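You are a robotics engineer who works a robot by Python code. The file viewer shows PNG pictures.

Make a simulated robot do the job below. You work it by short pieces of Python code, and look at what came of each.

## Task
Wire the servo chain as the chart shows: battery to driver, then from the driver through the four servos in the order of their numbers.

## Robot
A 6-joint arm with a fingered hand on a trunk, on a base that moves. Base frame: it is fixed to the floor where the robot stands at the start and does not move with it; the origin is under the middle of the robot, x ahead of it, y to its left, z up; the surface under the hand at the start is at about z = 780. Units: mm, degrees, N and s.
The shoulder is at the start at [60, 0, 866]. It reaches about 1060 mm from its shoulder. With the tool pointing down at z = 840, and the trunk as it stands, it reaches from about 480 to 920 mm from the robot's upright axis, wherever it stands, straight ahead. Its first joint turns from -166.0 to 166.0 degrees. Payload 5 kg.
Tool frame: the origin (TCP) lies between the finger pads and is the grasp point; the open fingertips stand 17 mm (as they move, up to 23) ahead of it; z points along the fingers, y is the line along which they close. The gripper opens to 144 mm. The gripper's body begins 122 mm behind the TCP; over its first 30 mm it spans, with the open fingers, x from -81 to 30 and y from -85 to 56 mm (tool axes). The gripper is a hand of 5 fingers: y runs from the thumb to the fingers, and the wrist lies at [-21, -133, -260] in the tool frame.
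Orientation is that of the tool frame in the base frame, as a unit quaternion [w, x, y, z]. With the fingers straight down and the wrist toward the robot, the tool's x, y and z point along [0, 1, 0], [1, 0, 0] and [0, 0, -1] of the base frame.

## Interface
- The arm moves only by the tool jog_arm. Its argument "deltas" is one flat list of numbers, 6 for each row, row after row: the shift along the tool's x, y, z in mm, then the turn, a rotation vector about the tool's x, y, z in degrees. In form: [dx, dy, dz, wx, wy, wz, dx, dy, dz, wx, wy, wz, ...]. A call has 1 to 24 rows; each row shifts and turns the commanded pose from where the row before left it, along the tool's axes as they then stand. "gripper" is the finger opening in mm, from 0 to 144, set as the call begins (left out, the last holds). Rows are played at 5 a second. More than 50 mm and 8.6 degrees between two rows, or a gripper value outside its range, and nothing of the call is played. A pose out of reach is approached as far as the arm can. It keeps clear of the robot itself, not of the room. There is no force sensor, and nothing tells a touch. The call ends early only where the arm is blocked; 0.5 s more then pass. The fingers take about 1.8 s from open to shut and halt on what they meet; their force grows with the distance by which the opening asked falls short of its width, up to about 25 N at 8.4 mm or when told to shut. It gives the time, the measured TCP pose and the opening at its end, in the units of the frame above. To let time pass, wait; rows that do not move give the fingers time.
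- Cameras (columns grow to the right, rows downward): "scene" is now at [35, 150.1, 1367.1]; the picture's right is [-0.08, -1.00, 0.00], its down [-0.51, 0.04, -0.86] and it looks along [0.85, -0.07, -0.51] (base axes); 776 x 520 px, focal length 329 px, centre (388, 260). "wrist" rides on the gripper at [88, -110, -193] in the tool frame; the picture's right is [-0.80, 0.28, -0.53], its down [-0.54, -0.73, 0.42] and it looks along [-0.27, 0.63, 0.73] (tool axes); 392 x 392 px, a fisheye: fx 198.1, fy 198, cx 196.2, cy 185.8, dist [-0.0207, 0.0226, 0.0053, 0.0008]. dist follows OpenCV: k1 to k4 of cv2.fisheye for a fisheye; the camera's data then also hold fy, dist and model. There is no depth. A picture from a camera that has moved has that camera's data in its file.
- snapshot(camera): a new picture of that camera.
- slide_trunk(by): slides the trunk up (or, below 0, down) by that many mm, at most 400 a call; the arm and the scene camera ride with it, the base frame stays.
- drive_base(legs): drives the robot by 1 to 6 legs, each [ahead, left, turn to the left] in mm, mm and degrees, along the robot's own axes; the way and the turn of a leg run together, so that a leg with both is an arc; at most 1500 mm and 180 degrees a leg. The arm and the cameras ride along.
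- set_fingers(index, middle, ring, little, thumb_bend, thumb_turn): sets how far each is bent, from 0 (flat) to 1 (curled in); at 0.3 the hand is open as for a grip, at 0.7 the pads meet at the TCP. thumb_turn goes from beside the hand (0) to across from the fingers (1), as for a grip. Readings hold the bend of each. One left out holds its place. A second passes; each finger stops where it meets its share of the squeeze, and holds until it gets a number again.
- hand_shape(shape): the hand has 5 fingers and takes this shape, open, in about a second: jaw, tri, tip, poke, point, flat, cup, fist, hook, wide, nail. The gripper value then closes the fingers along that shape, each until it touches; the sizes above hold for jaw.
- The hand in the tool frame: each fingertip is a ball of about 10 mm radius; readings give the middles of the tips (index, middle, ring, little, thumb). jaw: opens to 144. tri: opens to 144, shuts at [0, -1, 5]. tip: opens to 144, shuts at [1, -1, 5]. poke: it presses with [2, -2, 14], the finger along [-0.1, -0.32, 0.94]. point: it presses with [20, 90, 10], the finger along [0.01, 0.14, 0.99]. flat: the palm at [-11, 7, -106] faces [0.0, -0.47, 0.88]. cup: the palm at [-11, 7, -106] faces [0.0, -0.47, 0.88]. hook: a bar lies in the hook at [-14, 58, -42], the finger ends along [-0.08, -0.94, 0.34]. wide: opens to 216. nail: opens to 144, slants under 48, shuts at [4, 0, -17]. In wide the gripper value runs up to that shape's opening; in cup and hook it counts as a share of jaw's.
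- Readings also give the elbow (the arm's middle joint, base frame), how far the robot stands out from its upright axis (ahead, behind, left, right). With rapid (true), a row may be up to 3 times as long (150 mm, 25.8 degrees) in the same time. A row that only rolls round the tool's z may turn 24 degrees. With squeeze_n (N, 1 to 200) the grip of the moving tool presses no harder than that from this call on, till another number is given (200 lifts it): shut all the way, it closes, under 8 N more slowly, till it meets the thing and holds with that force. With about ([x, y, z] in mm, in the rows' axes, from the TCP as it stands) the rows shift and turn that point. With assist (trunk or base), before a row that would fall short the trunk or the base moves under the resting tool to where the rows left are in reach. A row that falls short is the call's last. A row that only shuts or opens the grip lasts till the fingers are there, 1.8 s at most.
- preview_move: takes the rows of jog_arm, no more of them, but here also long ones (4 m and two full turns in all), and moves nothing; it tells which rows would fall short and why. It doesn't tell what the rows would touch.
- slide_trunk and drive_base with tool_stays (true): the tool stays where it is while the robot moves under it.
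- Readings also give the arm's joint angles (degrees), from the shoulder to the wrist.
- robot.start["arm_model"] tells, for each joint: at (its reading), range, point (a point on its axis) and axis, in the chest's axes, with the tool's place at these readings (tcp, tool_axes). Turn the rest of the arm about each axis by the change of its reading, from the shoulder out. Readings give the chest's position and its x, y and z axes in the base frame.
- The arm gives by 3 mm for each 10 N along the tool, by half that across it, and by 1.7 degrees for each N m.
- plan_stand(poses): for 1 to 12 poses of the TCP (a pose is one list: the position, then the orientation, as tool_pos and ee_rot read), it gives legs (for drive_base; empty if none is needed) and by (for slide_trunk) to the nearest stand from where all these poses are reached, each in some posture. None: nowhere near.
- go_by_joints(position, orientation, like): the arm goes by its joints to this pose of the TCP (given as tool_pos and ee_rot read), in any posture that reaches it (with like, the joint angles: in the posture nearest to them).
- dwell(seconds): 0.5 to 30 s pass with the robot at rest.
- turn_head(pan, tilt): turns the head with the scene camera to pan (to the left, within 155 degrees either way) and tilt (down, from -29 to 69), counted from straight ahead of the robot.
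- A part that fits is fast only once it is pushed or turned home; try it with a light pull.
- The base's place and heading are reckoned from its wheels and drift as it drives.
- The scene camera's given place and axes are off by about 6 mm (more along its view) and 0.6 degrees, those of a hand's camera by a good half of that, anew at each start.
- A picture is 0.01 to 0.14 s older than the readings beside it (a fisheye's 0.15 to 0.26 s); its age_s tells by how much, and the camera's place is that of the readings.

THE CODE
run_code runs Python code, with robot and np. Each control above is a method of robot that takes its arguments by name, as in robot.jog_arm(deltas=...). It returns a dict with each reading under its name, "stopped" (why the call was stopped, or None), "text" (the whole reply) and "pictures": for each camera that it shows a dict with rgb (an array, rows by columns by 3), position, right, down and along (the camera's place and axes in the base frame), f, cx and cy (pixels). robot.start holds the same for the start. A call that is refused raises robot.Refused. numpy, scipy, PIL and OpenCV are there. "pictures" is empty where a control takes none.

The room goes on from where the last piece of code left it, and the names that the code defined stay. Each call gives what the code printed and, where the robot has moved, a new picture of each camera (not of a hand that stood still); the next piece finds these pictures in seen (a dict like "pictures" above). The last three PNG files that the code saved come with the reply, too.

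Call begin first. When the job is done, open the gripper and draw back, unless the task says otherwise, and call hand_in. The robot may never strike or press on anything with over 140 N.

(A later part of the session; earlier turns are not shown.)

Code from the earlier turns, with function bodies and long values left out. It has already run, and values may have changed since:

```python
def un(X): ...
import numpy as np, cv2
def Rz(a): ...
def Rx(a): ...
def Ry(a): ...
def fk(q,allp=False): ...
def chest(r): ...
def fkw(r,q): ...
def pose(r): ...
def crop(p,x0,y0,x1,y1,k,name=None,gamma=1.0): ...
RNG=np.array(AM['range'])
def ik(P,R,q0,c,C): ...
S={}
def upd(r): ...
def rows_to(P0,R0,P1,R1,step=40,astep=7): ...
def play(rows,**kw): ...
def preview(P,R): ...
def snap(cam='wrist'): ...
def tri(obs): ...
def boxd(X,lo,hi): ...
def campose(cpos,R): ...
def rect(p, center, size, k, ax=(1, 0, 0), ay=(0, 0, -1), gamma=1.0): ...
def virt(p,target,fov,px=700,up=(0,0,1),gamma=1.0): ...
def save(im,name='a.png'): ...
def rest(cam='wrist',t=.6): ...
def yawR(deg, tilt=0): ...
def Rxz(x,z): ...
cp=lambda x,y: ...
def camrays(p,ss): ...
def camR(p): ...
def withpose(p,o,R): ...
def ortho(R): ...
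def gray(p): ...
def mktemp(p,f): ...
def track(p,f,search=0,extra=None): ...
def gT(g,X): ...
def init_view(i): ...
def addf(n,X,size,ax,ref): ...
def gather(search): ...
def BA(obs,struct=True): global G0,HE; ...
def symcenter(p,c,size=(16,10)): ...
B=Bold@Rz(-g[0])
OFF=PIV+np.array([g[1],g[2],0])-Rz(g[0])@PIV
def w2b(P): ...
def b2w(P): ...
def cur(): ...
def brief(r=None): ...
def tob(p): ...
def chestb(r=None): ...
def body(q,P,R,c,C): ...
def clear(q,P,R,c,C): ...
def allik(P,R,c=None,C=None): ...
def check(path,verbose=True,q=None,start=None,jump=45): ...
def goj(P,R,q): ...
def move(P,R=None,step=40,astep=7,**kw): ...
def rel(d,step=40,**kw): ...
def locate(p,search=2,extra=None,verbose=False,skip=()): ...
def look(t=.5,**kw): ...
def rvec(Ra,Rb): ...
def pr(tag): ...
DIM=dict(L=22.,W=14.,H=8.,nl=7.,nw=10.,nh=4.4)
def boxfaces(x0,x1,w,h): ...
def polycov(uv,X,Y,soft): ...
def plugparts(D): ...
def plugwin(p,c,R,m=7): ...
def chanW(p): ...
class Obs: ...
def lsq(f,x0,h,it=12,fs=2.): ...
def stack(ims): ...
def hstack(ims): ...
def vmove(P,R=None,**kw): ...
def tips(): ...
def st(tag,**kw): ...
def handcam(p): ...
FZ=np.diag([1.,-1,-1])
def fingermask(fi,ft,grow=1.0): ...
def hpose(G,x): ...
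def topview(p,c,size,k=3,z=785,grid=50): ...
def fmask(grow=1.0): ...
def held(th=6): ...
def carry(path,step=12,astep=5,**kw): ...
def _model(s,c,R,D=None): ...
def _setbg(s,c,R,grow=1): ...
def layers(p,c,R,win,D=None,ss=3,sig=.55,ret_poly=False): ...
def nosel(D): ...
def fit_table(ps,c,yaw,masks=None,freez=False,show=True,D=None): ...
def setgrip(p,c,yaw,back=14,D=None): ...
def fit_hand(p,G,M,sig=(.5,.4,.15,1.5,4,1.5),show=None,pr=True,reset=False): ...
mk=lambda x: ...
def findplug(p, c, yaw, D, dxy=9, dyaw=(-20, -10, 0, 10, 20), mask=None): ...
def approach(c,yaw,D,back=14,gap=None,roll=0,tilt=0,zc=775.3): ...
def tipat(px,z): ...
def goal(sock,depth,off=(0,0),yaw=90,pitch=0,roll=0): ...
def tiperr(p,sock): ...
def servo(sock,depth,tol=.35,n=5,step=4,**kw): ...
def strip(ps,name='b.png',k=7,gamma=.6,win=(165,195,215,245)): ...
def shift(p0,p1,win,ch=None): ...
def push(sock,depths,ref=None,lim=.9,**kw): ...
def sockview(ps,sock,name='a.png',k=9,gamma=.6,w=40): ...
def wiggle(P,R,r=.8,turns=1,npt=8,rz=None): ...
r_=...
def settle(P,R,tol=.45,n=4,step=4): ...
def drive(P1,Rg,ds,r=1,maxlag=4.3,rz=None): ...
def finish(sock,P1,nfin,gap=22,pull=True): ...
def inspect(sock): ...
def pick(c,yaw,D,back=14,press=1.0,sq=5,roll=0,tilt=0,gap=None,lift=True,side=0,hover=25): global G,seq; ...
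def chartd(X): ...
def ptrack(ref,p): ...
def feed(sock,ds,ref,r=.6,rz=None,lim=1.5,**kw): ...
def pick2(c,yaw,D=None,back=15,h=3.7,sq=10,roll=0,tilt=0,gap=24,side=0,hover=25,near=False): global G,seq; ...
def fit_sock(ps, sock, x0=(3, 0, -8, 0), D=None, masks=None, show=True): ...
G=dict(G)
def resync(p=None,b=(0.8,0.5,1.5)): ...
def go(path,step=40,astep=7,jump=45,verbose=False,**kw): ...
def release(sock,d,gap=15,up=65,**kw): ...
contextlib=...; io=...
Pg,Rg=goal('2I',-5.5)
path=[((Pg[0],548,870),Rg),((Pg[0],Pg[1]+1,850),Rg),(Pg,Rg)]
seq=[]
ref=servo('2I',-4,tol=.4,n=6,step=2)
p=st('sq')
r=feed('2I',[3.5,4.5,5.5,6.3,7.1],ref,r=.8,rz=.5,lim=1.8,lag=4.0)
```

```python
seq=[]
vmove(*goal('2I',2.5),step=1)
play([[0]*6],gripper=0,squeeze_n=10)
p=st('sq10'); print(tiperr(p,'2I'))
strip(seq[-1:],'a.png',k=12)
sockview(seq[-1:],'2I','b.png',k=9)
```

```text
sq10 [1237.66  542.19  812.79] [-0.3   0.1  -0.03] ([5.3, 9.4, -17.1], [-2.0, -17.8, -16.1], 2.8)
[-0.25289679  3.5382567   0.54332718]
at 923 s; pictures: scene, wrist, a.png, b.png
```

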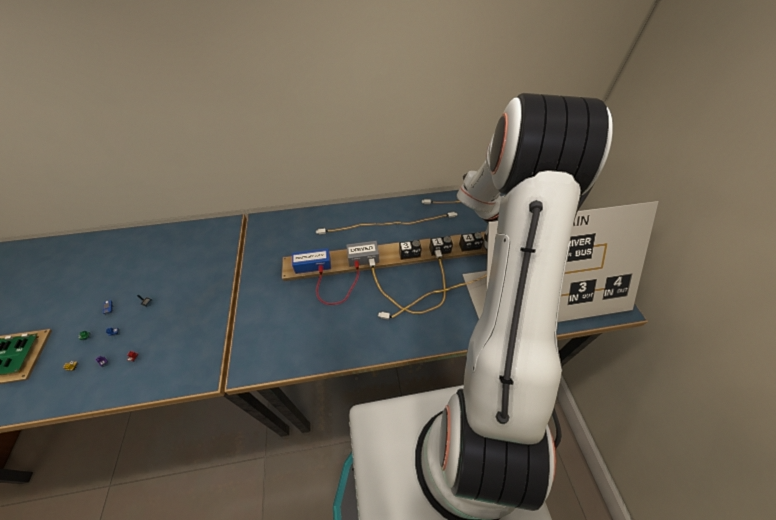

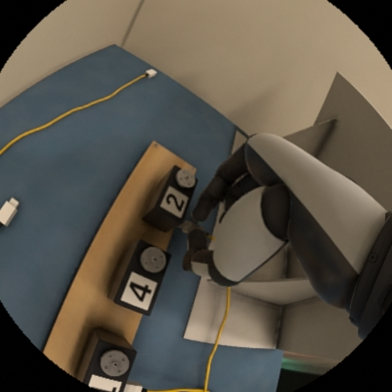

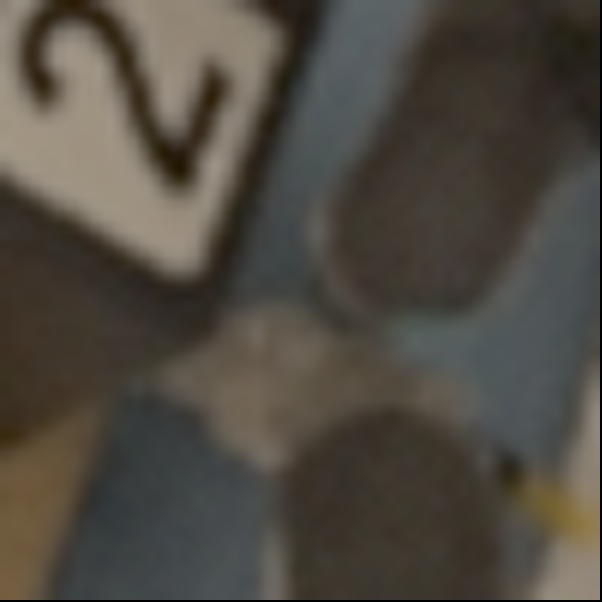

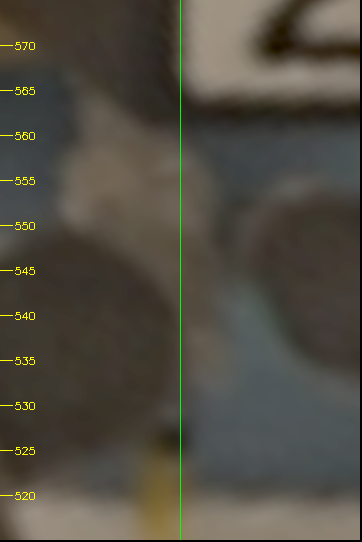

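```python
rel([0,-5,0],step=2)
p=st('back')
rel([0,0,20],step=4)
p=st('up')
rel([0,3,25],step=5)
p=st('up2')
strip(seq[-3:],'a.png',k=9,win=(160,195,220,255))
```

```text
back [1237.44  536.71  812.65] [-0.34  0.08 -0.02] ([4.3, 11.0, -16.7], [-0.6, -16.9, -16.9], 3.3)
up [1238.3   535.89  831.68] [-0.37  0.03 -0.03] ([4.3, 11.0, -16.7], [-0.6, -16.9, -16.9], 3.3)
up2 [1238.8   539.45  857.23] [-0.32  0.05 -0.04] ([4.3, 11.0, -16.7], [-0.6, -16.9, -16.9], 3.3)
at 929 s; pictures: scene, wrist, a.png
```

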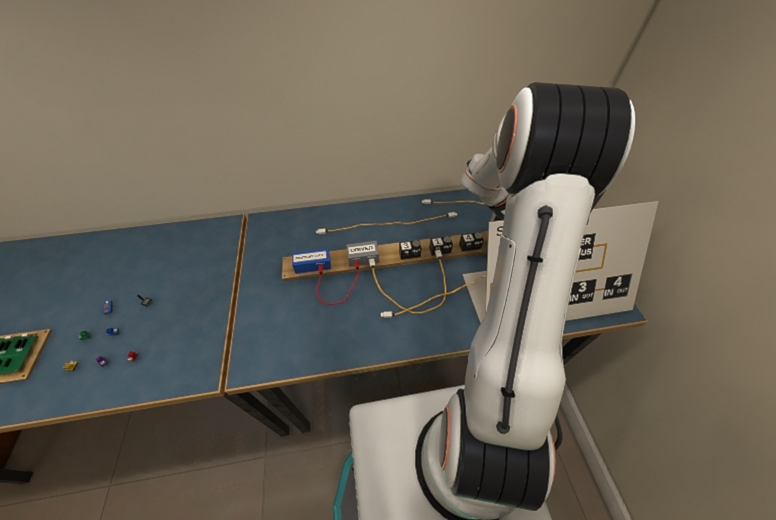

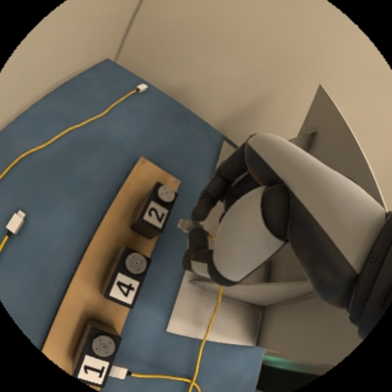

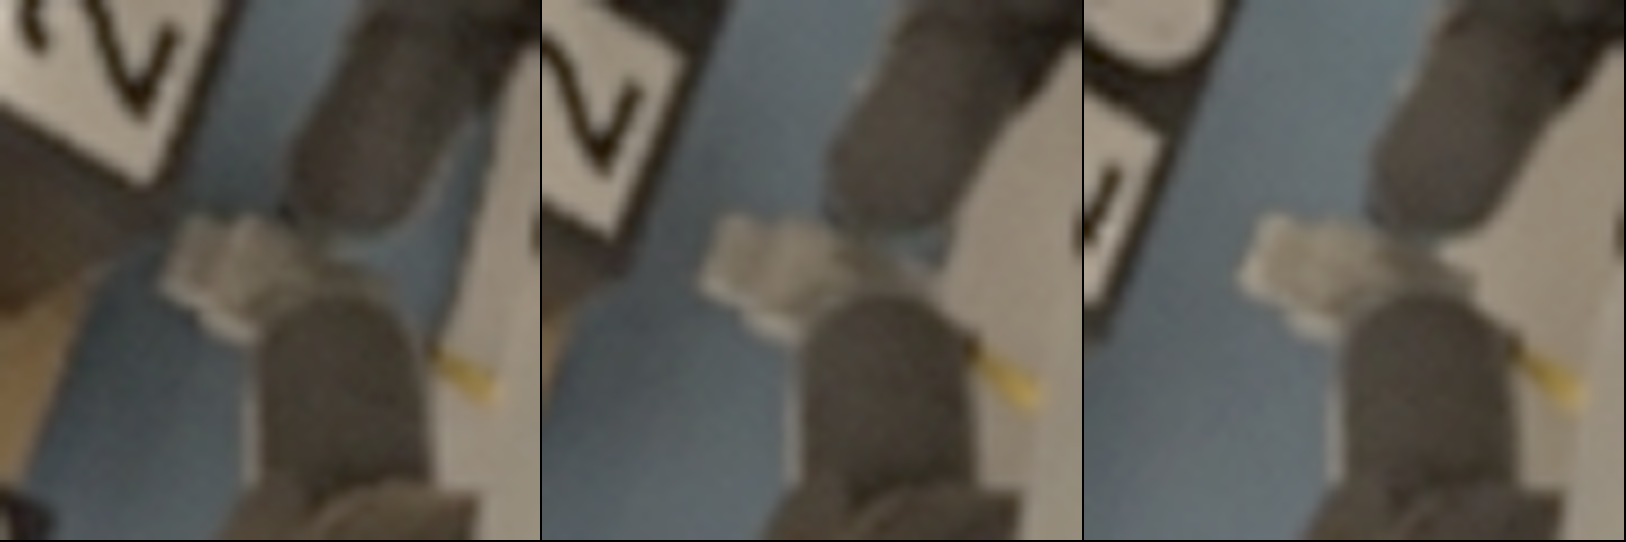

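```python
S['th']=1.5
path=[((1238,585,890),yawR(92)),((1020,585,895),yawR(95)),((965,530,870),yawR(95)),((950,485,820),yawR(95))]
seq=[]
if carry(path,step=14):
    p=st('over'); S['bias']=p['Pv']-S['cmd'][0]
    s_=snap('scene')
    save(stack([topview(s_,(950,420),(600,320),k=2),topview(p,(950,420),(600,320),k=2)]),'a.png')
```

```text
over [950.44 485.74 820.92] [-0.34 -0.    0.09] ([4.8, 10.5, -14.2], [-0.6, -16.9, -16.9], 3.2)
at 939 s; pictures: scene, wrist, a.png
```

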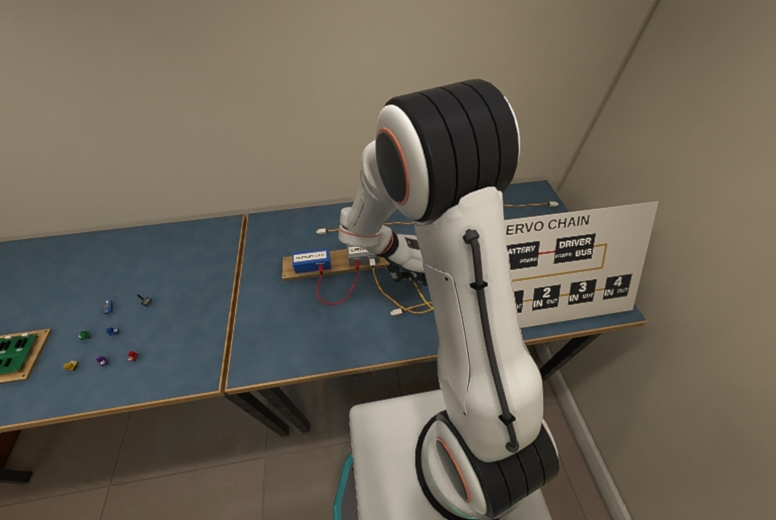

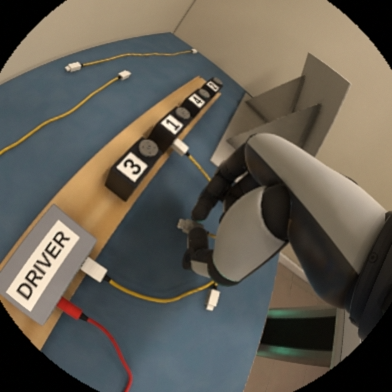

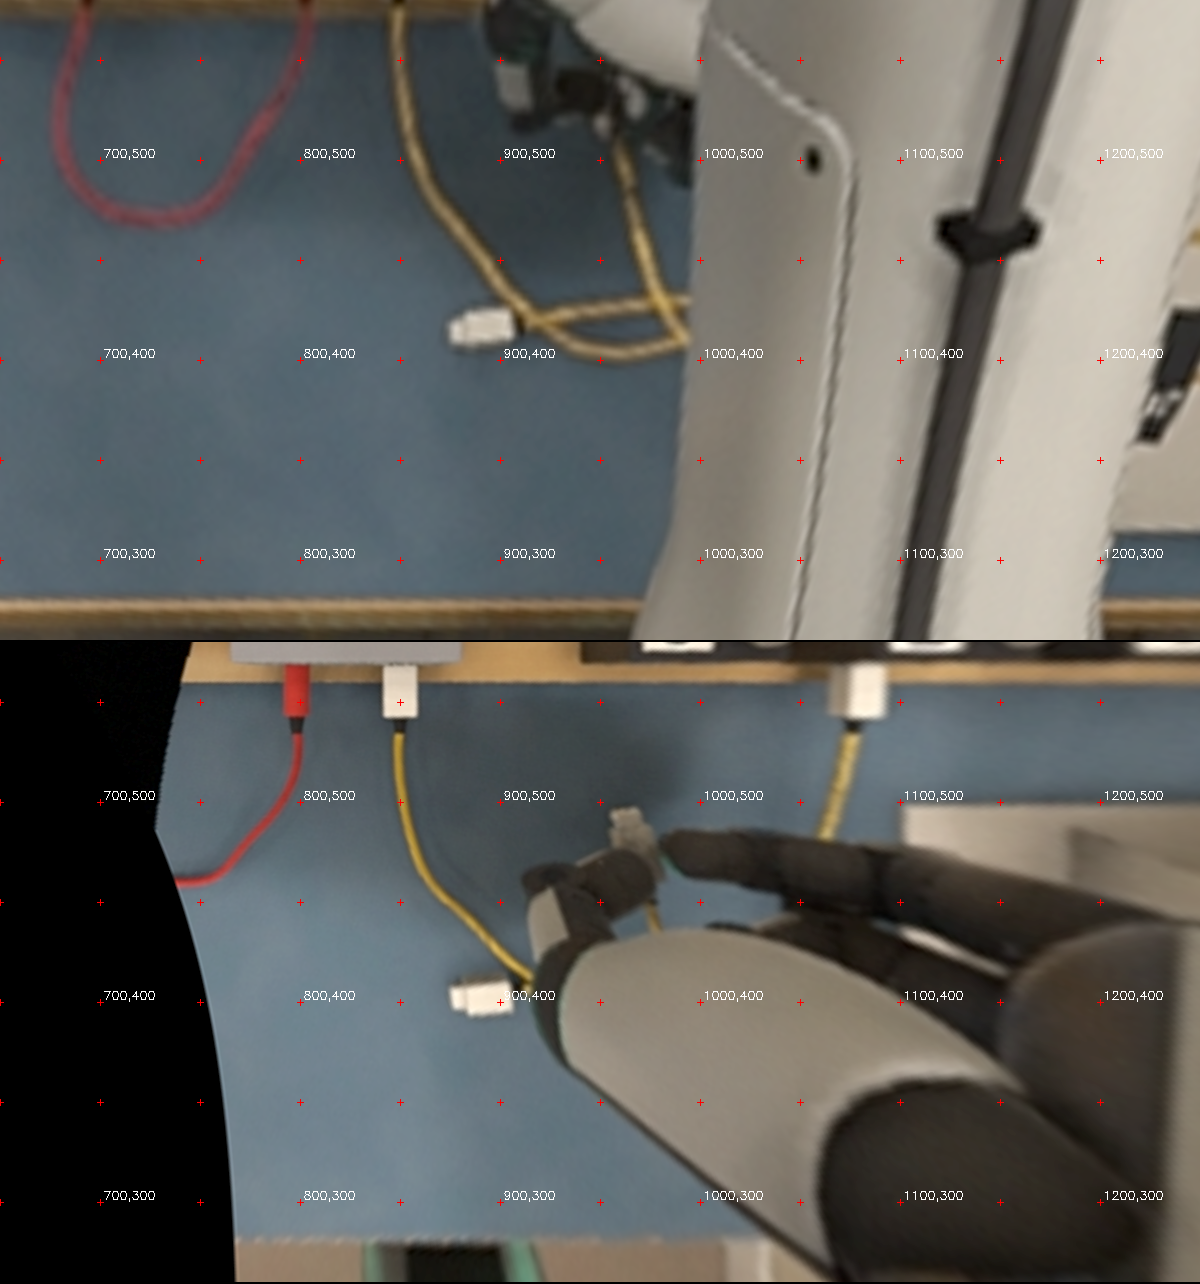

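```python
if carry([((945,502,800),yawR(92))],step=8):
    vmove((945,502,783),step=3)
    p=st('down')
    play([[0]*6],gripper=24)
    rel([0,0,14],step=4)
    p=st('open')
    r=findplug(p,(943,520,783.1),100,DIM,mask=fmask(2)); print(r)
    strip(seq[-2:],'a.png',k=9,win=(160,195,220,255))
```

```text
down [944.55 501.12 782.27] [-0.29 -0.17  0.4 ] ([4.8, 10.5, -14.2], [-1.2, -16.4, -17.8], 3.8)
open [944.49 501.26 796.4 ] [-0.41 -0.21  0.43] ([2.5, 23.2, -15.3], [2.2, -23.2, -17.2], 24.6)
coarse [5.900e-01 9.375e+02 5.150e+02 9.000e+01]
fit [936.76 511.89 783.1   77.57] rms 10.4
(array([936.75959788, 511.89098801, 783.09956959]), np.float64(77.56643702085647))
at 946 s; pictures: scene, wrist, a.png
```

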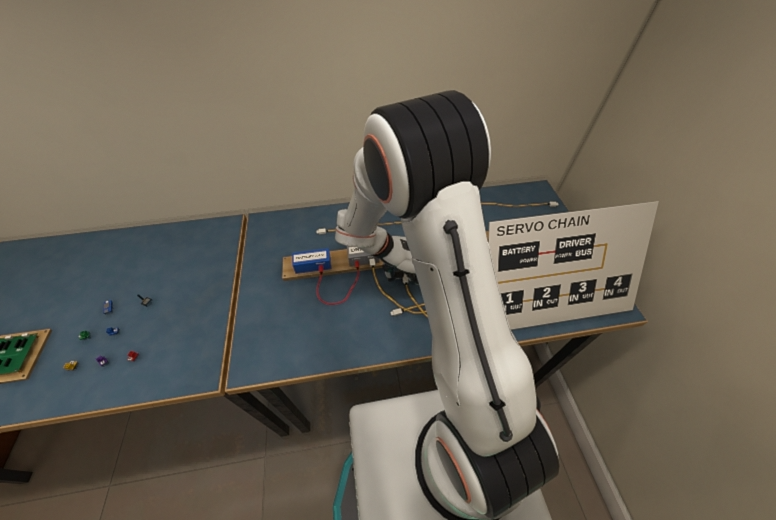

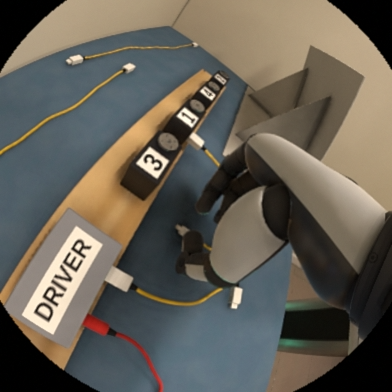

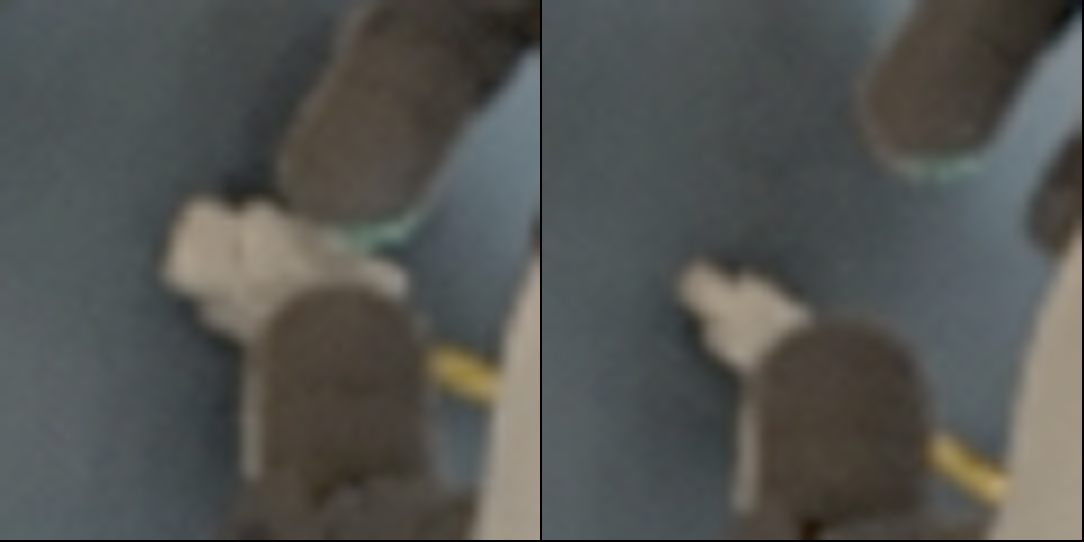

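```python
seq=[]
rel([0,0,50],step=15); st('a')
if go([((1000,520,870),yawR(100))]): st('b')
if go([((985,560,880),yawR(140))]): st('c')
s_=snap('scene')
save(hstack([topview(q,(940,505),(70,90),k=6) for q in seq]),'a.png')
save(stack([topview(seq[2],(950,420),(400,280),k=2.5)]),'b.png')
print([q['position'].round(0) for q in seq])
```

```text
a [943.99 500.12 846.41] [-0.4  -0.24  0.43] ([2.5, 23.2, -15.3], [2.2, -23.2, -17.2], 24.6)
b [1001.75  519.27  873.74] [-0.14  0.11  0.23] ([2.5, 23.2, -15.3], [2.2, -23.2, -17.2], 24.6)
c [988.33 559.22 883.78] [-0.12 -0.2   0.17] ([2.5, 23.2, -15.3], [2.2, -23.2, -17.2], 24.6)
[array([ 831.,  584., 1036.]), array([ 880.,  586., 1065.]), array([ 852.,  532., 1074.])]
at 951 s; pictures: scene, wrist, a.png, b.png
```

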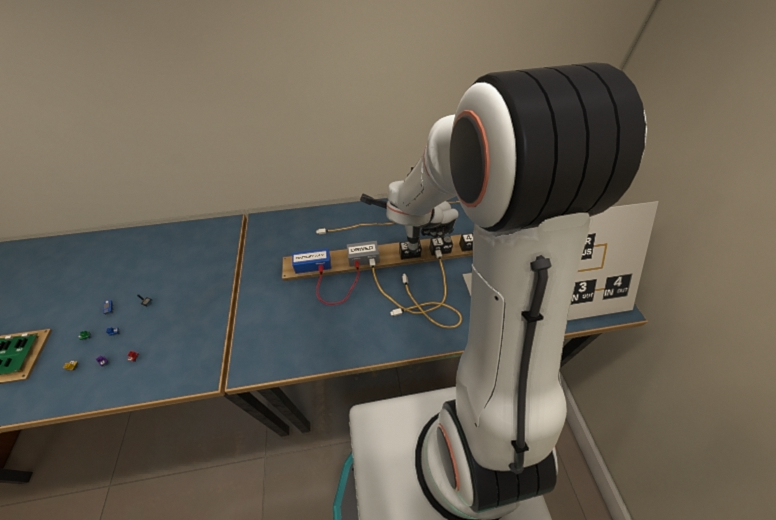

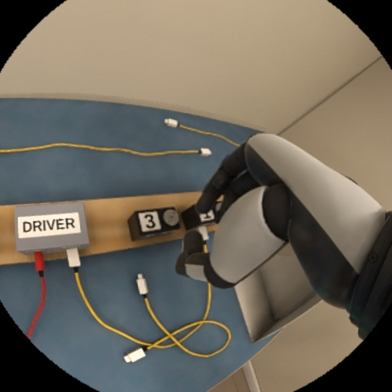

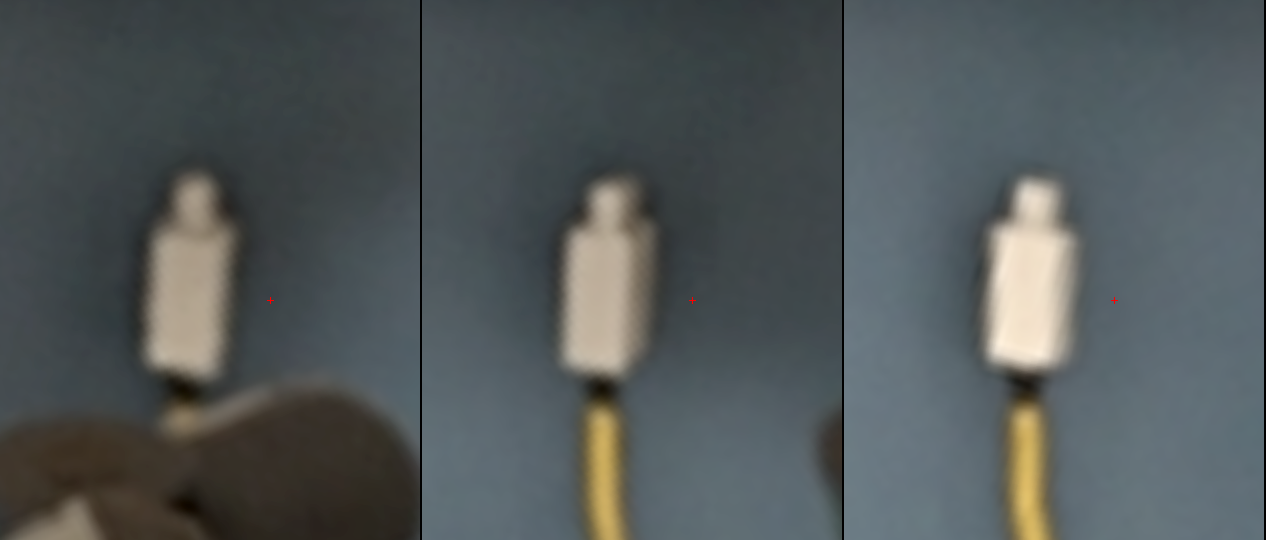

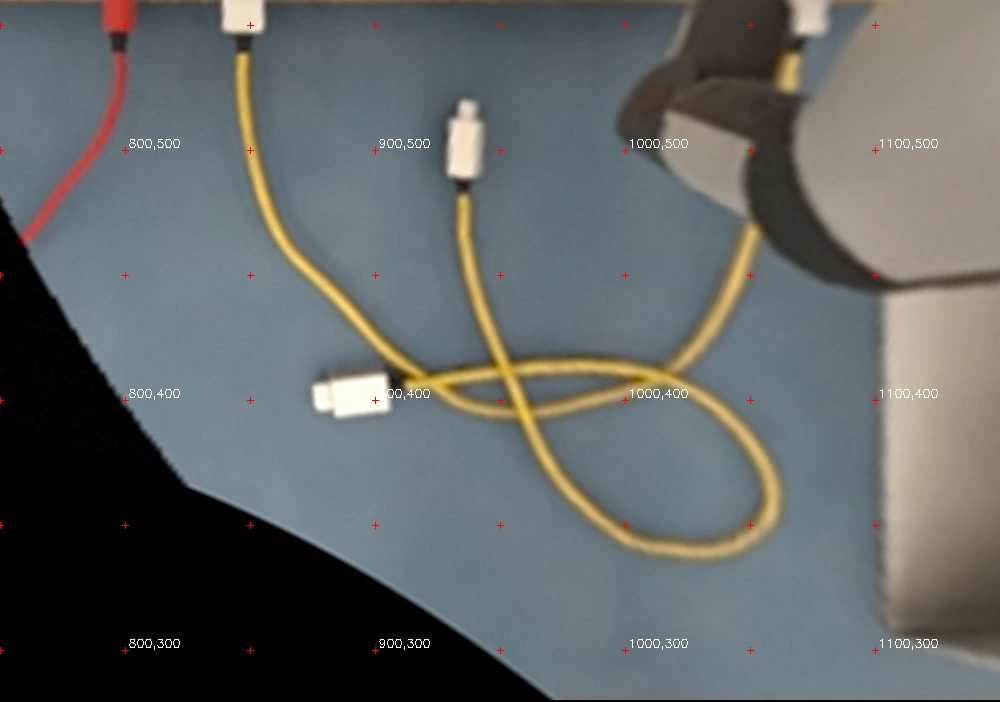

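```python
S['th']=3
r=findplug(seq[2],(884,401,783.1),185,DIM,mask=fmask(2)); print(r)
cB,yB=r
seq=[]
if go([((930,450,870),yawR(170)),((915,410,840),yawR(yB))]):
    p=st('h'); S['bias']=p['Pv']-S['cmd'][0]
    r=findplug(p,cB,yB,DIM,mask=fmask(2)); print(r); cB,yB=r
    res=pick2(cB,yB,back=13.5,h=3.7,sq=16,gap=21)
    print(res); brief()
    strip(seq[-5:],'a.png')
```

```text
coarse [  0.97 883.   401.   185.  ]
fit [882.97 401.46 783.1  186.16] rms 11.8
(array([882.96666794, 401.46263701, 783.10088632]), np.float64(186.1628410005026))
  {'table': (88, 'knuckles'), 'board': (63, 'knuckles'), 'wall': (275, 'knuckles'), 'rwall': (497, 'knuckles'), 'chart': (83, 'palm')} False
REFUSED
  [930. 450. 870.] q [  -1.    2.  147. -126.   10.  131.] err 4.6 jump 20
  [915. 410. 840.] q [  -1.    6.  147. -164.    4.  158.] err 29.7 jump 38
  {'table': (88, 'knuckles'), 'board': (63, 'knuckles'), 'wall': (275, 'knuckles'), 'rwall': (497, 'knuckles'), 'chart': (83, 'palm')} False
at 951 s; pictures: none, as the robot has not moved
```

```python
P0,R0=S['cmd']
upd(robot.slide_trunk(by=60))
brief(); print(S['r']['chest position'],S['r']['trunk travel left (down, up)'])
S['cmd']=(P0+[0,0,60],R0)
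p=st('t'); 
print(p['Pv']-S['cmd'][0])
Pp,Rp=approach(cB,yB,DIM,13.5,21,0,0,779)[:2] if False else (np.array([901,403,779.]),yawR(yB))
print(check([((930,470,900),yawR(165)),((915,410,840),yawR(yB)),(Pp,Rp)]))
```

```text
t 952.0 P [986.8 559.3 940.6] q [-2.2, 16.2, 0.0, 126.1, -78.7, 29.6, 98.0] gap 24.6 stop None
[813.2, -442.3, 1173.2] [-585.0, 5.0]
t [988.12 559.11 943.15] [-0.26 -0.15  0.1 ] ([2.5, 23.2, -15.3], [2.2, -23.2, -17.2], 24.6)
[ 3.12248772 -0.89264184  3.14511427]
  [930. 470. 900.] q [  -4.   10.  145. -136.   18.  143.] err 0.0 jump 26
  [915. 410. 840.] q [  -5.   17.  147. -164.   18.  154.] err 32.4 jump 28
  [901. 403. 779.] q [ -12.   29.  147. -164.   35.  154.] err 37.1 jump 16
  {'table': (27, 'knuckles'), 'board': (72, 'knuckles'), 'wall': (271, 'knuckles'), 'rwall': (498, 'knuckles'), 'chart': (75, 'palm')} False
False
at 952 s; pictures: scene, wrist
```

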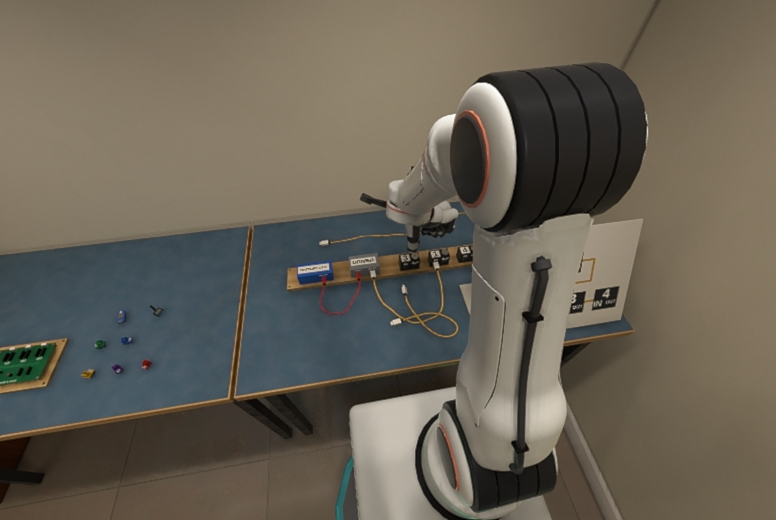

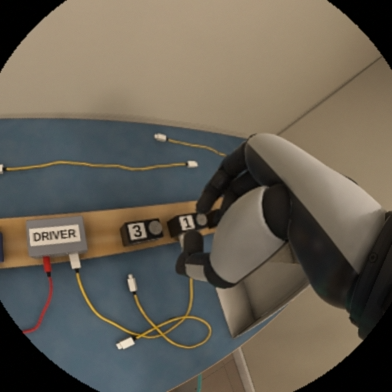

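```python
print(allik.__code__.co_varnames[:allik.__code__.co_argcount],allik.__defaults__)
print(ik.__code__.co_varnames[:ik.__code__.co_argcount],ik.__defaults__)
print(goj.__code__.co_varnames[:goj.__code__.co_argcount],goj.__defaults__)
print(allik(np.array([901,403,779.]),yawR(186)))
import time
def reach(P,yaw):
    f_=io.StringIO()
    with contextlib.redirect_stdout(f_):
        ok=check([((P[0],P[1]+30,880),yawR((yaw+140)/2)),((P[0],P[1],820),yawR(yaw)),(P,yawR(yaw))],False,jump=60)
    return ok
t0=time.time()
for n in [330,370,410,450,490]:
    print(n,[ (u,max([y for y in [150,165,180,195,210] if reach(np.array([u,n,779.]),y)],default=0)) for u in [760,820,880,940]])
print(time.time()-t0)
```

```text
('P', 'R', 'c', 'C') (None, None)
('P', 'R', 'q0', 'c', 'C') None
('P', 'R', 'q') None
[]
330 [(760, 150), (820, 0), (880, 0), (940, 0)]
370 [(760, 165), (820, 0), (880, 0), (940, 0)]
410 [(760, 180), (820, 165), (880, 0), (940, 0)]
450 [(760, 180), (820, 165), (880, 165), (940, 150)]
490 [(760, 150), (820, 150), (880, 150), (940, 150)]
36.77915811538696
at 952 s; pictures: none, as the robot has not moved
```

```python
print(chestb())
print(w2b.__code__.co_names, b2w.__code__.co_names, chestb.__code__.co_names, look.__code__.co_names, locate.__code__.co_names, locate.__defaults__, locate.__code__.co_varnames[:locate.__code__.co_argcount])
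c0,C0=chestb()
keys=[((901,403,779),186),((920,450,779),195),((880,370,779),200),((920,480,779),180),((810,400,779),195),((960,500,779),90),((952,545,812),90),((1267,545,812),90),((725,740,779),180),((1095,815,779),175),((600,350,1250),175),((660,450,1165),140),((750,485,1165),115),((845,450,1160),100),((885,400,1110),100)]
t0=time.time()
r_=ik(np.array(keys[5][0],float),yawR(90),np.array([-10,20,120,-70,60,100.]),c0,C0); print(r_, time.time()-t0)
```

```text
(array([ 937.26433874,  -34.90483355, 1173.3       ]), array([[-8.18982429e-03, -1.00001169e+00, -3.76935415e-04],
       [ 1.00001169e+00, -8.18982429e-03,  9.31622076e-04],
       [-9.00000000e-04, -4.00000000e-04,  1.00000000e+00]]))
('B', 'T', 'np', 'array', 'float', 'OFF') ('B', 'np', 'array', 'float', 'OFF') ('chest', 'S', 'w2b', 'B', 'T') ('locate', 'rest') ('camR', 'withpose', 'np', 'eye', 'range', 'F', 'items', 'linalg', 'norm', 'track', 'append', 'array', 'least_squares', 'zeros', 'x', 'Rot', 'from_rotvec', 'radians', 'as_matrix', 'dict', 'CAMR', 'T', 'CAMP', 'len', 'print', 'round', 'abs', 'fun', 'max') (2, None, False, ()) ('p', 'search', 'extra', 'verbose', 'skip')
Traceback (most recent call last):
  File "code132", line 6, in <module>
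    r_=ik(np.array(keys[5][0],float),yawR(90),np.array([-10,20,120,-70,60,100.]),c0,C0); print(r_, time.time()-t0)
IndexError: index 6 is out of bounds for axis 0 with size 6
at 952 s; pictures: none, as the robot has not moved
```

```python
print(B,OFF)
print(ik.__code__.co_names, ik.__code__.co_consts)
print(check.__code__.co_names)
q7=np.array(S['r']['joint angles'],float)
Pw=b2w(np.array(keys[5][0],float)); 
try:
    print(ik(Pw,B@yawR(90),q7,*chest(S['r'])))
except Exception as e: print('A',e)
try:
    print(ik(np.array(keys[5][0],float),yawR(90),q7,c0,C0))
except Exception as e: print('B',e)
t0=time.time(); print(allik(np.array(keys[5][0],float),yawR(90)),time.time()-t0)
```

```text
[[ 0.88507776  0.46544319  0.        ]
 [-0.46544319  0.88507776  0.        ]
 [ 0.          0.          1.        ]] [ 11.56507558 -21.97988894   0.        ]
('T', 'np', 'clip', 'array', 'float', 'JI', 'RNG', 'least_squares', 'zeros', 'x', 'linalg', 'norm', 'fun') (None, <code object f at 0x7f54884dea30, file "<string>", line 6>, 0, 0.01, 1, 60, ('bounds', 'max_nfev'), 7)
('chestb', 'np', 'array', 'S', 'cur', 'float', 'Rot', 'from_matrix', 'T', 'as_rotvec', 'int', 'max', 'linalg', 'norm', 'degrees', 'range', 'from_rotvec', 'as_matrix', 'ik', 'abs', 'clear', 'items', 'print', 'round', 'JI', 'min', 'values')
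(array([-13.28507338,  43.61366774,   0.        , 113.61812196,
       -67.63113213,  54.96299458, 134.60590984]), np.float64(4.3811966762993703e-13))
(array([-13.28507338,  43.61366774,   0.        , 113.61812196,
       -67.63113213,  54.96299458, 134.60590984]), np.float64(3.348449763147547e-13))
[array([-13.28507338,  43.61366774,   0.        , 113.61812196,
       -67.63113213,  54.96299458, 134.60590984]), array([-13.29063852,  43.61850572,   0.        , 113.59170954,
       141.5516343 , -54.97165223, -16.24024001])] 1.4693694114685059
at 952 s; pictures: none, as the robot has not moved
```

```python
qs=np.array([-13,30,0,114,-67,55,120.])
for cc in [(937,-35),(1100,-60),(1150,-60),(1130,-110)]:
  for z in [1173,1115]:
    print('base',cc,z)
    out=[]
    for P,y in keys:
        q,e=ik(np.array(P,float),yawR(y),qs,np.array([cc[0],cc[1],z],float),C0)
        out.append('%s y%d [%d %d %d %d %d]%s'%(P[:2],y,q[1],q[3],q[4],q[5],q[6],'' if e<.5 else ' X%d'%e))
    print('   '+'\n   '.join(' | '.join(out[i:i+5]) for i in range(0,len(out),5)))
print(RNG)
```

```text
base (937, -35) 1173
   (901, 403) y186 [29 146 -163 34 154] X36 | (920, 450) y195 [33 141 -15 -37 13] | (880, 370) y200 [27 146 -163 27 147] X55 | (920, 480) y180 [33 136 -163 28 155] X25 | (810, 400) y195 [30 145 -163 35 156] X28
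   (960, 500) y90 [43 113 -67 54 134] | (952, 545) y90 [42 106 -64 60 124] | (1267, 545) y90 [45 101 -77 44 112] | (725, 740) y180 [57 82 -72 13 80] | (1095, 815) y175 [66 64 -151 -15 153]
   (600, 350) y175 [-11 109 -59 81 50] | (660, 450) y140 [4 105 -64 87 74] | (750, 485) y115 [7 100 -66 99 80] | (845, 450) y100 [0 109 -66 102 85] | (885, 400) y100 [-6 124 -63 93 93]
base (937, -35) 1115
   (901, 403) y186 [17 146 -163 18 155] X32 | (920, 450) y195 [21 144 -25 -28 19] | (880, 370) y200 [19 146 -46 -23 35] X36 | (920, 480) y180 [22 139 -163 21 157] X17 | (810, 400) y195 [18 146 -163 22 158] X21
   (960, 500) y90 [35 116 -65 59 127] | (952, 545) y90 [35 107 -62 65 118] | (1267, 545) y90 [38 103 -72 46 104] | (725, 740) y180 [50 85 -56 15 62] | (1095, 815) y175 [60 67 -155 -19 158]
   (600, 350) y175 [-11 101 -60 89 42] | (660, 450) y140 [2 98 -66 95 66] | (750, 485) y115 [6 94 -70 108 72] | (845, 450) y100 [-1 103 -71 112 76] | (885, 400) y100 [-10 119 -67 102 84]
base (1100, -60) 1173
   (901, 403) y186 [34 138 -159 36 165] | (920, 450) y195 [35 132 -163 27 159] X14 | (880, 370) y200 [32 140 -163 35 161] X13 | (920, 480) y180 [37 128 -151 29 159] | (810, 400) y195 [36 131 -153 31 160]
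   (960, 500) y90 [51 96 -56 69 128] | (952, 545) y90 [51 88 -57 76 119] | (1267, 545) y90 [44 103 -71 53 118] | (725, 740) y180 [71 54 -49 31 55] | (1095, 815) y175 [67 62 -16 15 11]
   (600, 350) y175 [14 80 -62 89 51] | (660, 450) y140 [27 73 -68 102 70] | (750, 485) y115 [29 71 -72 116 76] | (845, 450) y100 [19 86 -70 117 86] | (885, 400) y100 [11 104 -63 106 97]
base (1100, -60) 1115
   (901, 403) y186 [23 141 -148 27 157] | (920, 450) y195 [25 135 -163 21 160] X7 | (880, 370) y200 [21 145 -163 27 162] X4 | (920, 480) y180 [27 131 -138 23 148] | (810, 400) y195 [26 134 -140 24 150]
   (960, 500) y90 [43 99 -56 73 123] | (952, 545) y90 [45 90 -57 81 115] | (1267, 545) y90 [36 105 -68 57 111] | (725, 740) y180 [64 57 -46 34 50] | (1095, 815) y175 [60 65 -14 19 8]
   (600, 350) y175 [14 71 -65 98 42] | (660, 450) y140 [27 65 -72 111 61] | (750, 485) y115 [29 63 -79 127 65] | (845, 450) y100 [18 80 -76 128 76] | (885, 400) y100 [8 99 -68 115 89]
base (1150, -60) 1173
   (901, 403) y186 [35 134 -147 33 160] | (920, 450) y195 [37 130 -163 28 162] X3 | (880, 370) y200 [34 137 -163 34 165] X1 | (920, 480) y180 [39 124 -138 28 152] | (810, 400) y195 [38 125 -140 28 153]
   (960, 500) y90 [53 90 -54 74 126] | (952, 545) y90 [54 82 -56 81 118] | (1267, 545) y90 [44 104 -68 56 119] | (725, 740) y180 [77 42 -47 39 50] | (1095, 815) y175 [67 62 -26 16 24]
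   (600, 350) y175 [22 69 -64 93 49] | (660, 450) y140 [36 60 -71 109 66] | (750, 485) y115 [36 59 -76 124 71] | (845, 450) y100 [25 78 -72 123 84] | (885, 400) y100 [16 97 -64 110 97]
base (1150, -60) 1115
   (901, 403) y186 [25 137 -134 27 149] | (920, 450) y195 [27 133 -159 21 160] | (880, 370) y200 [23 140 -156 26 160] | (920, 480) y180 [29 127 -124 23 139] | (810, 400) y195 [29 128 -126 24 140]
   (960, 500) y90 [46 93 -55 78 122] | (952, 545) y90 [48 83 -57 86 114] | (1267, 545) y90 [36 105 -66 60 112] | (725, 740) y180 [70 46 -45 41 46] | (1095, 815) y175 [61 65 -23 20 19]
   (600, 350) y175 [24 59 -67 103 40] | (660, 450) y140 [36 51 -77 119 55] | (750, 485) y115 [37 50 -86 136 58] | (845, 450) y100 [24 71 -80 135 73] | (885, 400) y100 [14 91 -69 120 89]
base (1130, -110) 1173
   (901, 403) y186 [37 129 -151 29 159] | (920, 450) y195 [39 123 -163 22 160] X7 | (880, 370) y200 [35 132 -163 29 161] X7 | (920, 480) y180 [41 118 -138 23 149] | (810, 400) y195 [40 121 -144 25 153]
   (960, 500) y90 [57 83 -56 76 121] | (952, 545) y90 [59 73 -58 84 112] | (1267, 545) y90 [49 93 -67 59 112] | (725, 740) y180 [93 11 -39 50 30] X3 | (1095, 815) y175 [78 41 -17 27 8]
   (600, 350) y175 [22 68 -61 90 46] | (660, 450) y140 [38 57 -71 107 62] | (750, 485) y115 [41 52 -77 124 66] | (845, 450) y100 [28 72 -73 122 80] | (885, 400) y100 [20 92 -65 108 94]
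base (1130, -110) 1115
   (901, 403) y186 [27 132 -138 23 148] | (920, 450) y195 [30 126 -163 16 162] X1 | (880, 370) y200 [25 135 -163 22 162] | (920, 480) y180 [32 121 -123 19 135] | (810, 400) y195 [31 124 -130 20 140]
   (960, 500) y90 [50 85 -57 80 116] | (952, 545) y90 [53 75 -59 88 108] | (1267, 545) y90 [42 94 -65 62 106] | (725, 740) y180 [83 22 -39 51 30] | (1095, 815) y175 [71 45 -17 30 6]
   (600, 350) y175 [24 58 -64 99 37] | (660, 450) y140 [39 47 -76 117 52] | (750, 485) y115 [42 42 -87 136 53] | (845, 450) y100 [28 65 -81 133 69] | (885, 400) y100 [17 87 -70 118 85]
[[-164.  164.]
 [ -84.  118.]
 [   0.    0.]
 [   2.  147.]
 [-164.  164.]
 [-164.  164.]
 [-172.  172.]]
at 952 s; pictures: none, as the robot has not moved
```

```python
x=np.array([100.,200,300]); print(w2b(x), B.T@x+OFF, B.T@(x-OFF), B.T@x-OFF)
seq=[]
if go([((800,540,1010),yawR(130))]):
    P0,R0=S['cmd']
    upd(robot.slide_trunk(by=-70)); S['cmd']=(P0+[0,0,-70],R0)
    p=st('before'); print((p['Pv']-p['P']).round(2), rvec(p['Rv'],p['R']).round(2))
    upd(robot.drive_base(legs=[[-25,-213,0]]))
    print(S['r']['stopped'], chestb()[0].round(1), chestb()[1].round(3)); brief()
    p=look(search=6); print(p['nf'],p['Pv'].round(2),(p['Pv']-p['P']).round(2), rvec(p['Rv'],p['R']).round(2))
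```

```text
[  6.98421307 201.57998157 300.        ] [  6.98421307 201.57998157 300.        ] [-25.04724332 237.63089561 300.        ] [-16.1459381  245.53975944 300.        ]
before [802.68 540.46 942.1 ] [-0.13 -0.1   0.21] ([2.5, 23.2, -15.3], [2.2, -23.2, -17.2], 24.7)
[ 1.12 -0.67  0.5 ] [ 0.   -0.01 -0.03]
None [1156.2  -56.6 1104.3] [[-0.008 -1.    -0.001]
 [ 1.    -0.008  0.001]
 [-0.001 -0.001  1.   ]]
t 957.6 P [1021.6  518.8  940.9] q [-27.9, 15.1, 0.0, 114.9, -64.3, 61.5, 92.4] gap 24.7 stop None
5 [1016.92  517.61  942.33] [-5.22 -1.11  1.43] [-0.14  0.04  0.12]
at 958 s; pictures: scene, wrist
```

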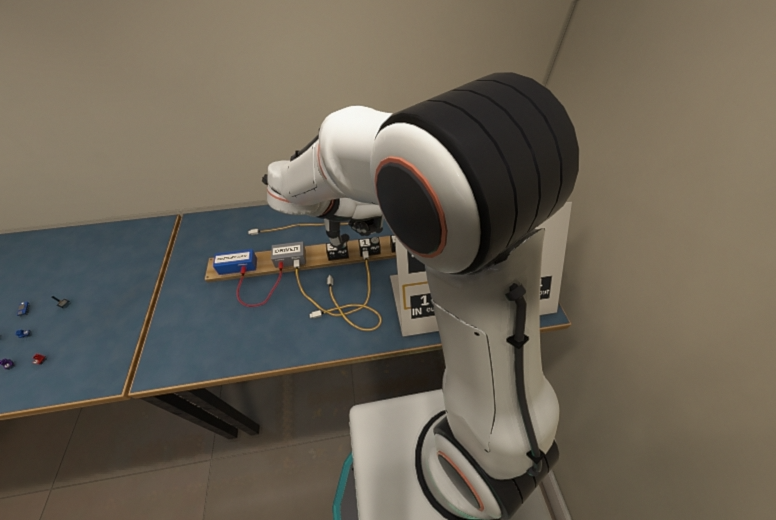

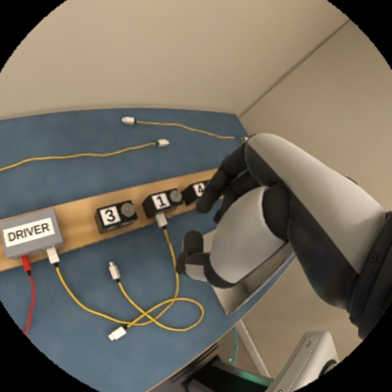

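```python
OFF[:2]+=np.array([-6.0,-1.0])
p=look(search=3); resync(p)
print(p['nf'],(p['Pv']-p['P']).round(2), rvec(p['Rv'],p['R']).round(2))
seq=[]
for P,y in [((940,500,890),160),((925,440,860),180)]:
    if go([(P,yawR(y))]):
        p=st('c'); print(p['nf'],(p['Pv']-p['P']).round(2), rvec(p['Rv'],p['R']).round(2))
r=findplug(p,cB,yB,DIM,mask=fmask(2)); print(r)
save(topview(p,(930,420),(300,240),k=3),'a.png')
```

```text
5 [1.4  0.85 0.42] [-0.08 -0.03  0.1 ]
c [941.03 500.27 891.94] [-0.16  0.01  0.03] ([2.5, 23.2, -15.3], [2.2, -23.2, -17.2], 24.7)
7 [ 1.65 -0.14  1.14] [ 0.08 -0.09  0.09]
c [926.99 441.46 861.62] [-0.01 -0.13 -0.24] ([2.5, 23.2, -15.3], [2.2, -23.2, -17.2], 24.7)
6 [2.15 0.44 0.52] [ 0.08  0.01 -0.07]
coarse [  0.98 882.47 401.46 186.16]
fit [882.59 401.1  783.1  187.18] rms 9.4
(array([882.59280909, 401.09527276, 783.1010351 ]), np.float64(187.18494332802493))
at 962 s; pictures: scene, wrist, a.png
```

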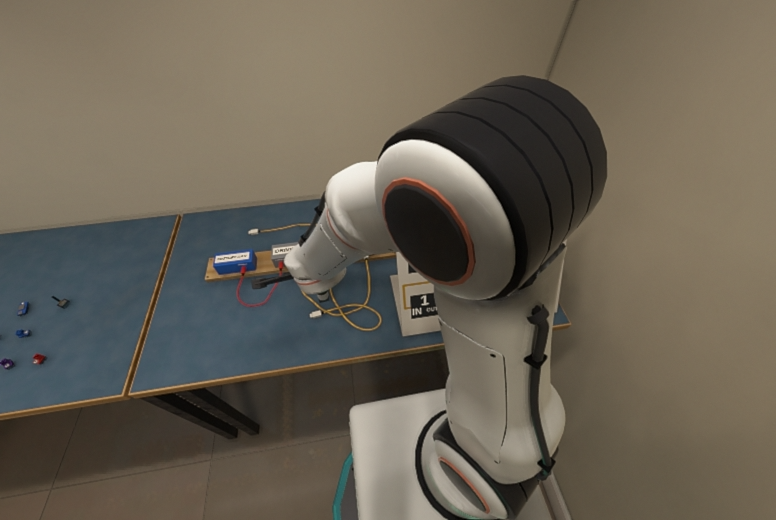

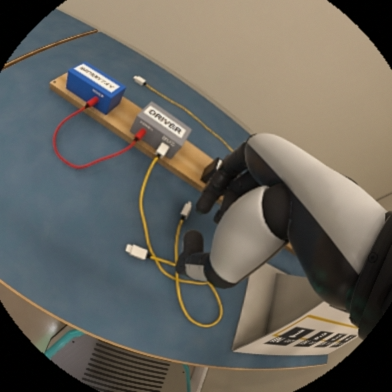

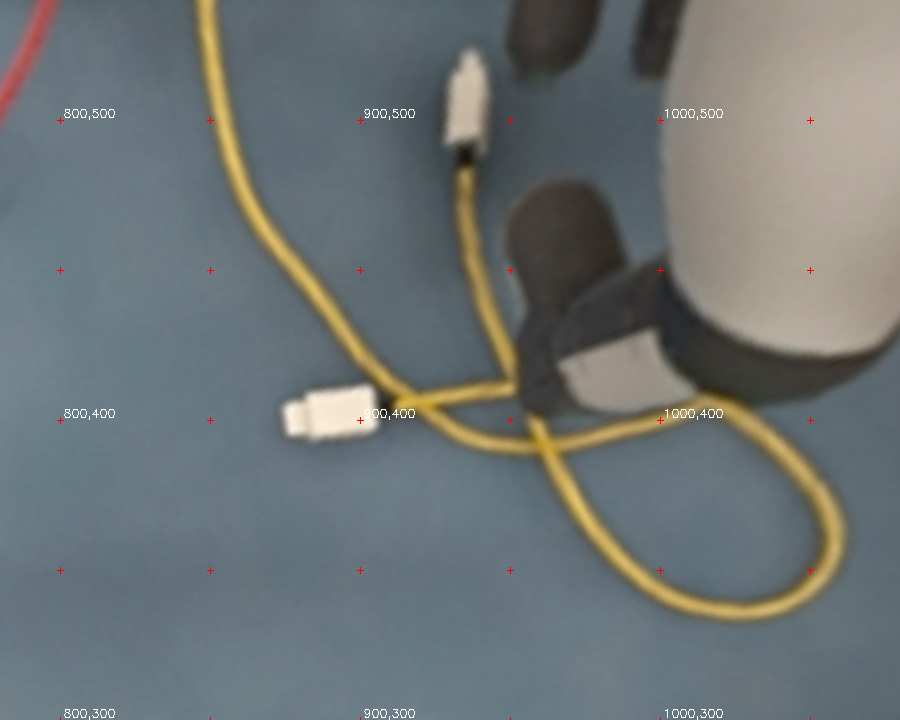

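```python
OFF[0]+=0.7
S['bias']=p['Pv']-S['cmd'][0]
cB,yB=r
seq=[]
res=pick2(cB,yB,back=11,h=3.7,sq=16,gap=21)
print(res); brief()
strip(seq[-5:],'a.png')
```

```text
pre [898.68 404.64 786.65] [-0.14  0.05 -0.3 ] ([3.7, 21.3, -14.8], [3.1, -21.4, -17.7], 20.0)
fit [882.11 401.14 783.1  187.27] rms 6.7
down [ 0.08 -0.14  0.33] 5
fit [882.44 401.2  783.1  187.21] rms 7.9
shut [898.46 403.85 780.33] [-0.12 -0.06 -0.42] ([5.0, 12.7, -15.2], [3.5, -16.2, -17.7], 6.3)
fit [882.55 399.86 783.1  191.52] rms 6.1
grip [16.27 -2.07 -2.77] yaw in hand -4.7
  hand [-0.03  0.02  0.03 -0.65  0.92 -0.48] tip [23.22 -2.49 -2.52] px [179.82 218.79] [185.03 221.43] rms 5.9 con 132
up [898.89 403.94 783.57] [-0.04 -0.05 -0.32] ([4.4, 12.4, -15.3], [3.5, -16.2, -17.7], 6.1)
  hand [-0.03  0.25 -0.    0.18  2.31 -0.33] tip [23.19 -2.78 -2.05] px [179.57 219.13] [184.85 221.7 ] rms 6.1 con 144
up [899.18 404.78 798.08] [-0.2  -0.03 -0.26] ([4.4, 12.4, -15.3], [3.5, -16.2, -17.7], 6.1)
  hand [ 0.05  0.35  0.01  0.48  1.49 -0.22] tip [23.27 -2.92 -2.32] px [179.59 219.13] [184.83 221.72] rms 5.2 con 136
True
t 973.0 P [898.5 404.  797.6] q [-37.8, 20.1, 0.0, 138.0, -125.8, 24.3, 141.2] gap 6.1 stop None
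at 973 s; pictures: scene, wrist, a.png
```

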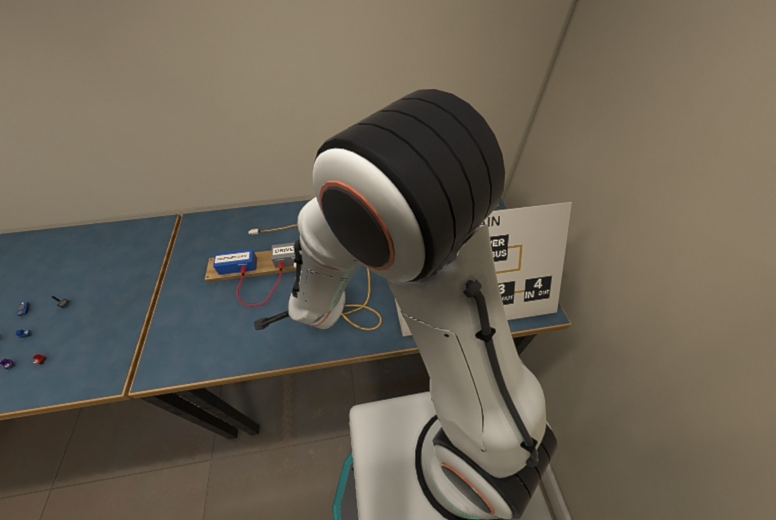

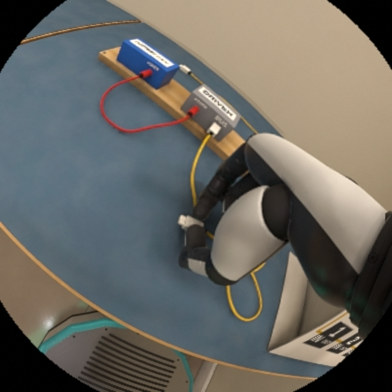

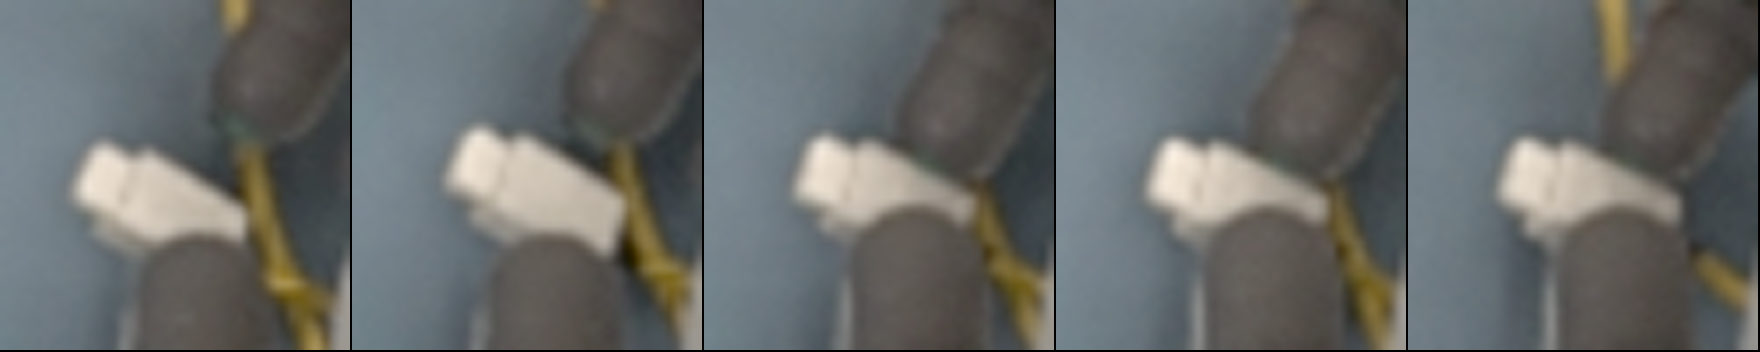

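```python
lift=[((895,415,900),yawR(185)),((890,430,1100),yawR(180)),((885,440,1270),yawR(178))]
print(check(lift))
if carry(lift,step=18):
    robot.dwell(seconds=2)
    s_=snap('scene'); p=look(); print(tips())
    save(cv2.resize(s_['rgb'][100:400,200:500],None,fx=3,fy=3,interpolation=cv2.INTER_CUBIC),'a.png')
```

```text
[895. 415. 900.] q [-38.   5. 136. -77.  24.  91.] err 0.0 jump 26
  [ 890.  430. 1100.] q [-39.  -9. 119. -46.  53.  43.] err 0.0 jump 16
  [ 885.  440. 1270.] q [-39.  -8.  94. -48.  79.  23.] err 0.0 jump 7
  {'table': (96, 'knuckles'), 'board': (91, 'knuckles'), 'wall': (341, 'knuckles'), 'rwall': (312, 'upper'), 'chart': (126, 'palm')} True
True
([4.4, 12.4, -15.3], [3.5, -16.2, -17.7], 6.0)
at 983 s; pictures: scene, wrist, a.png
```

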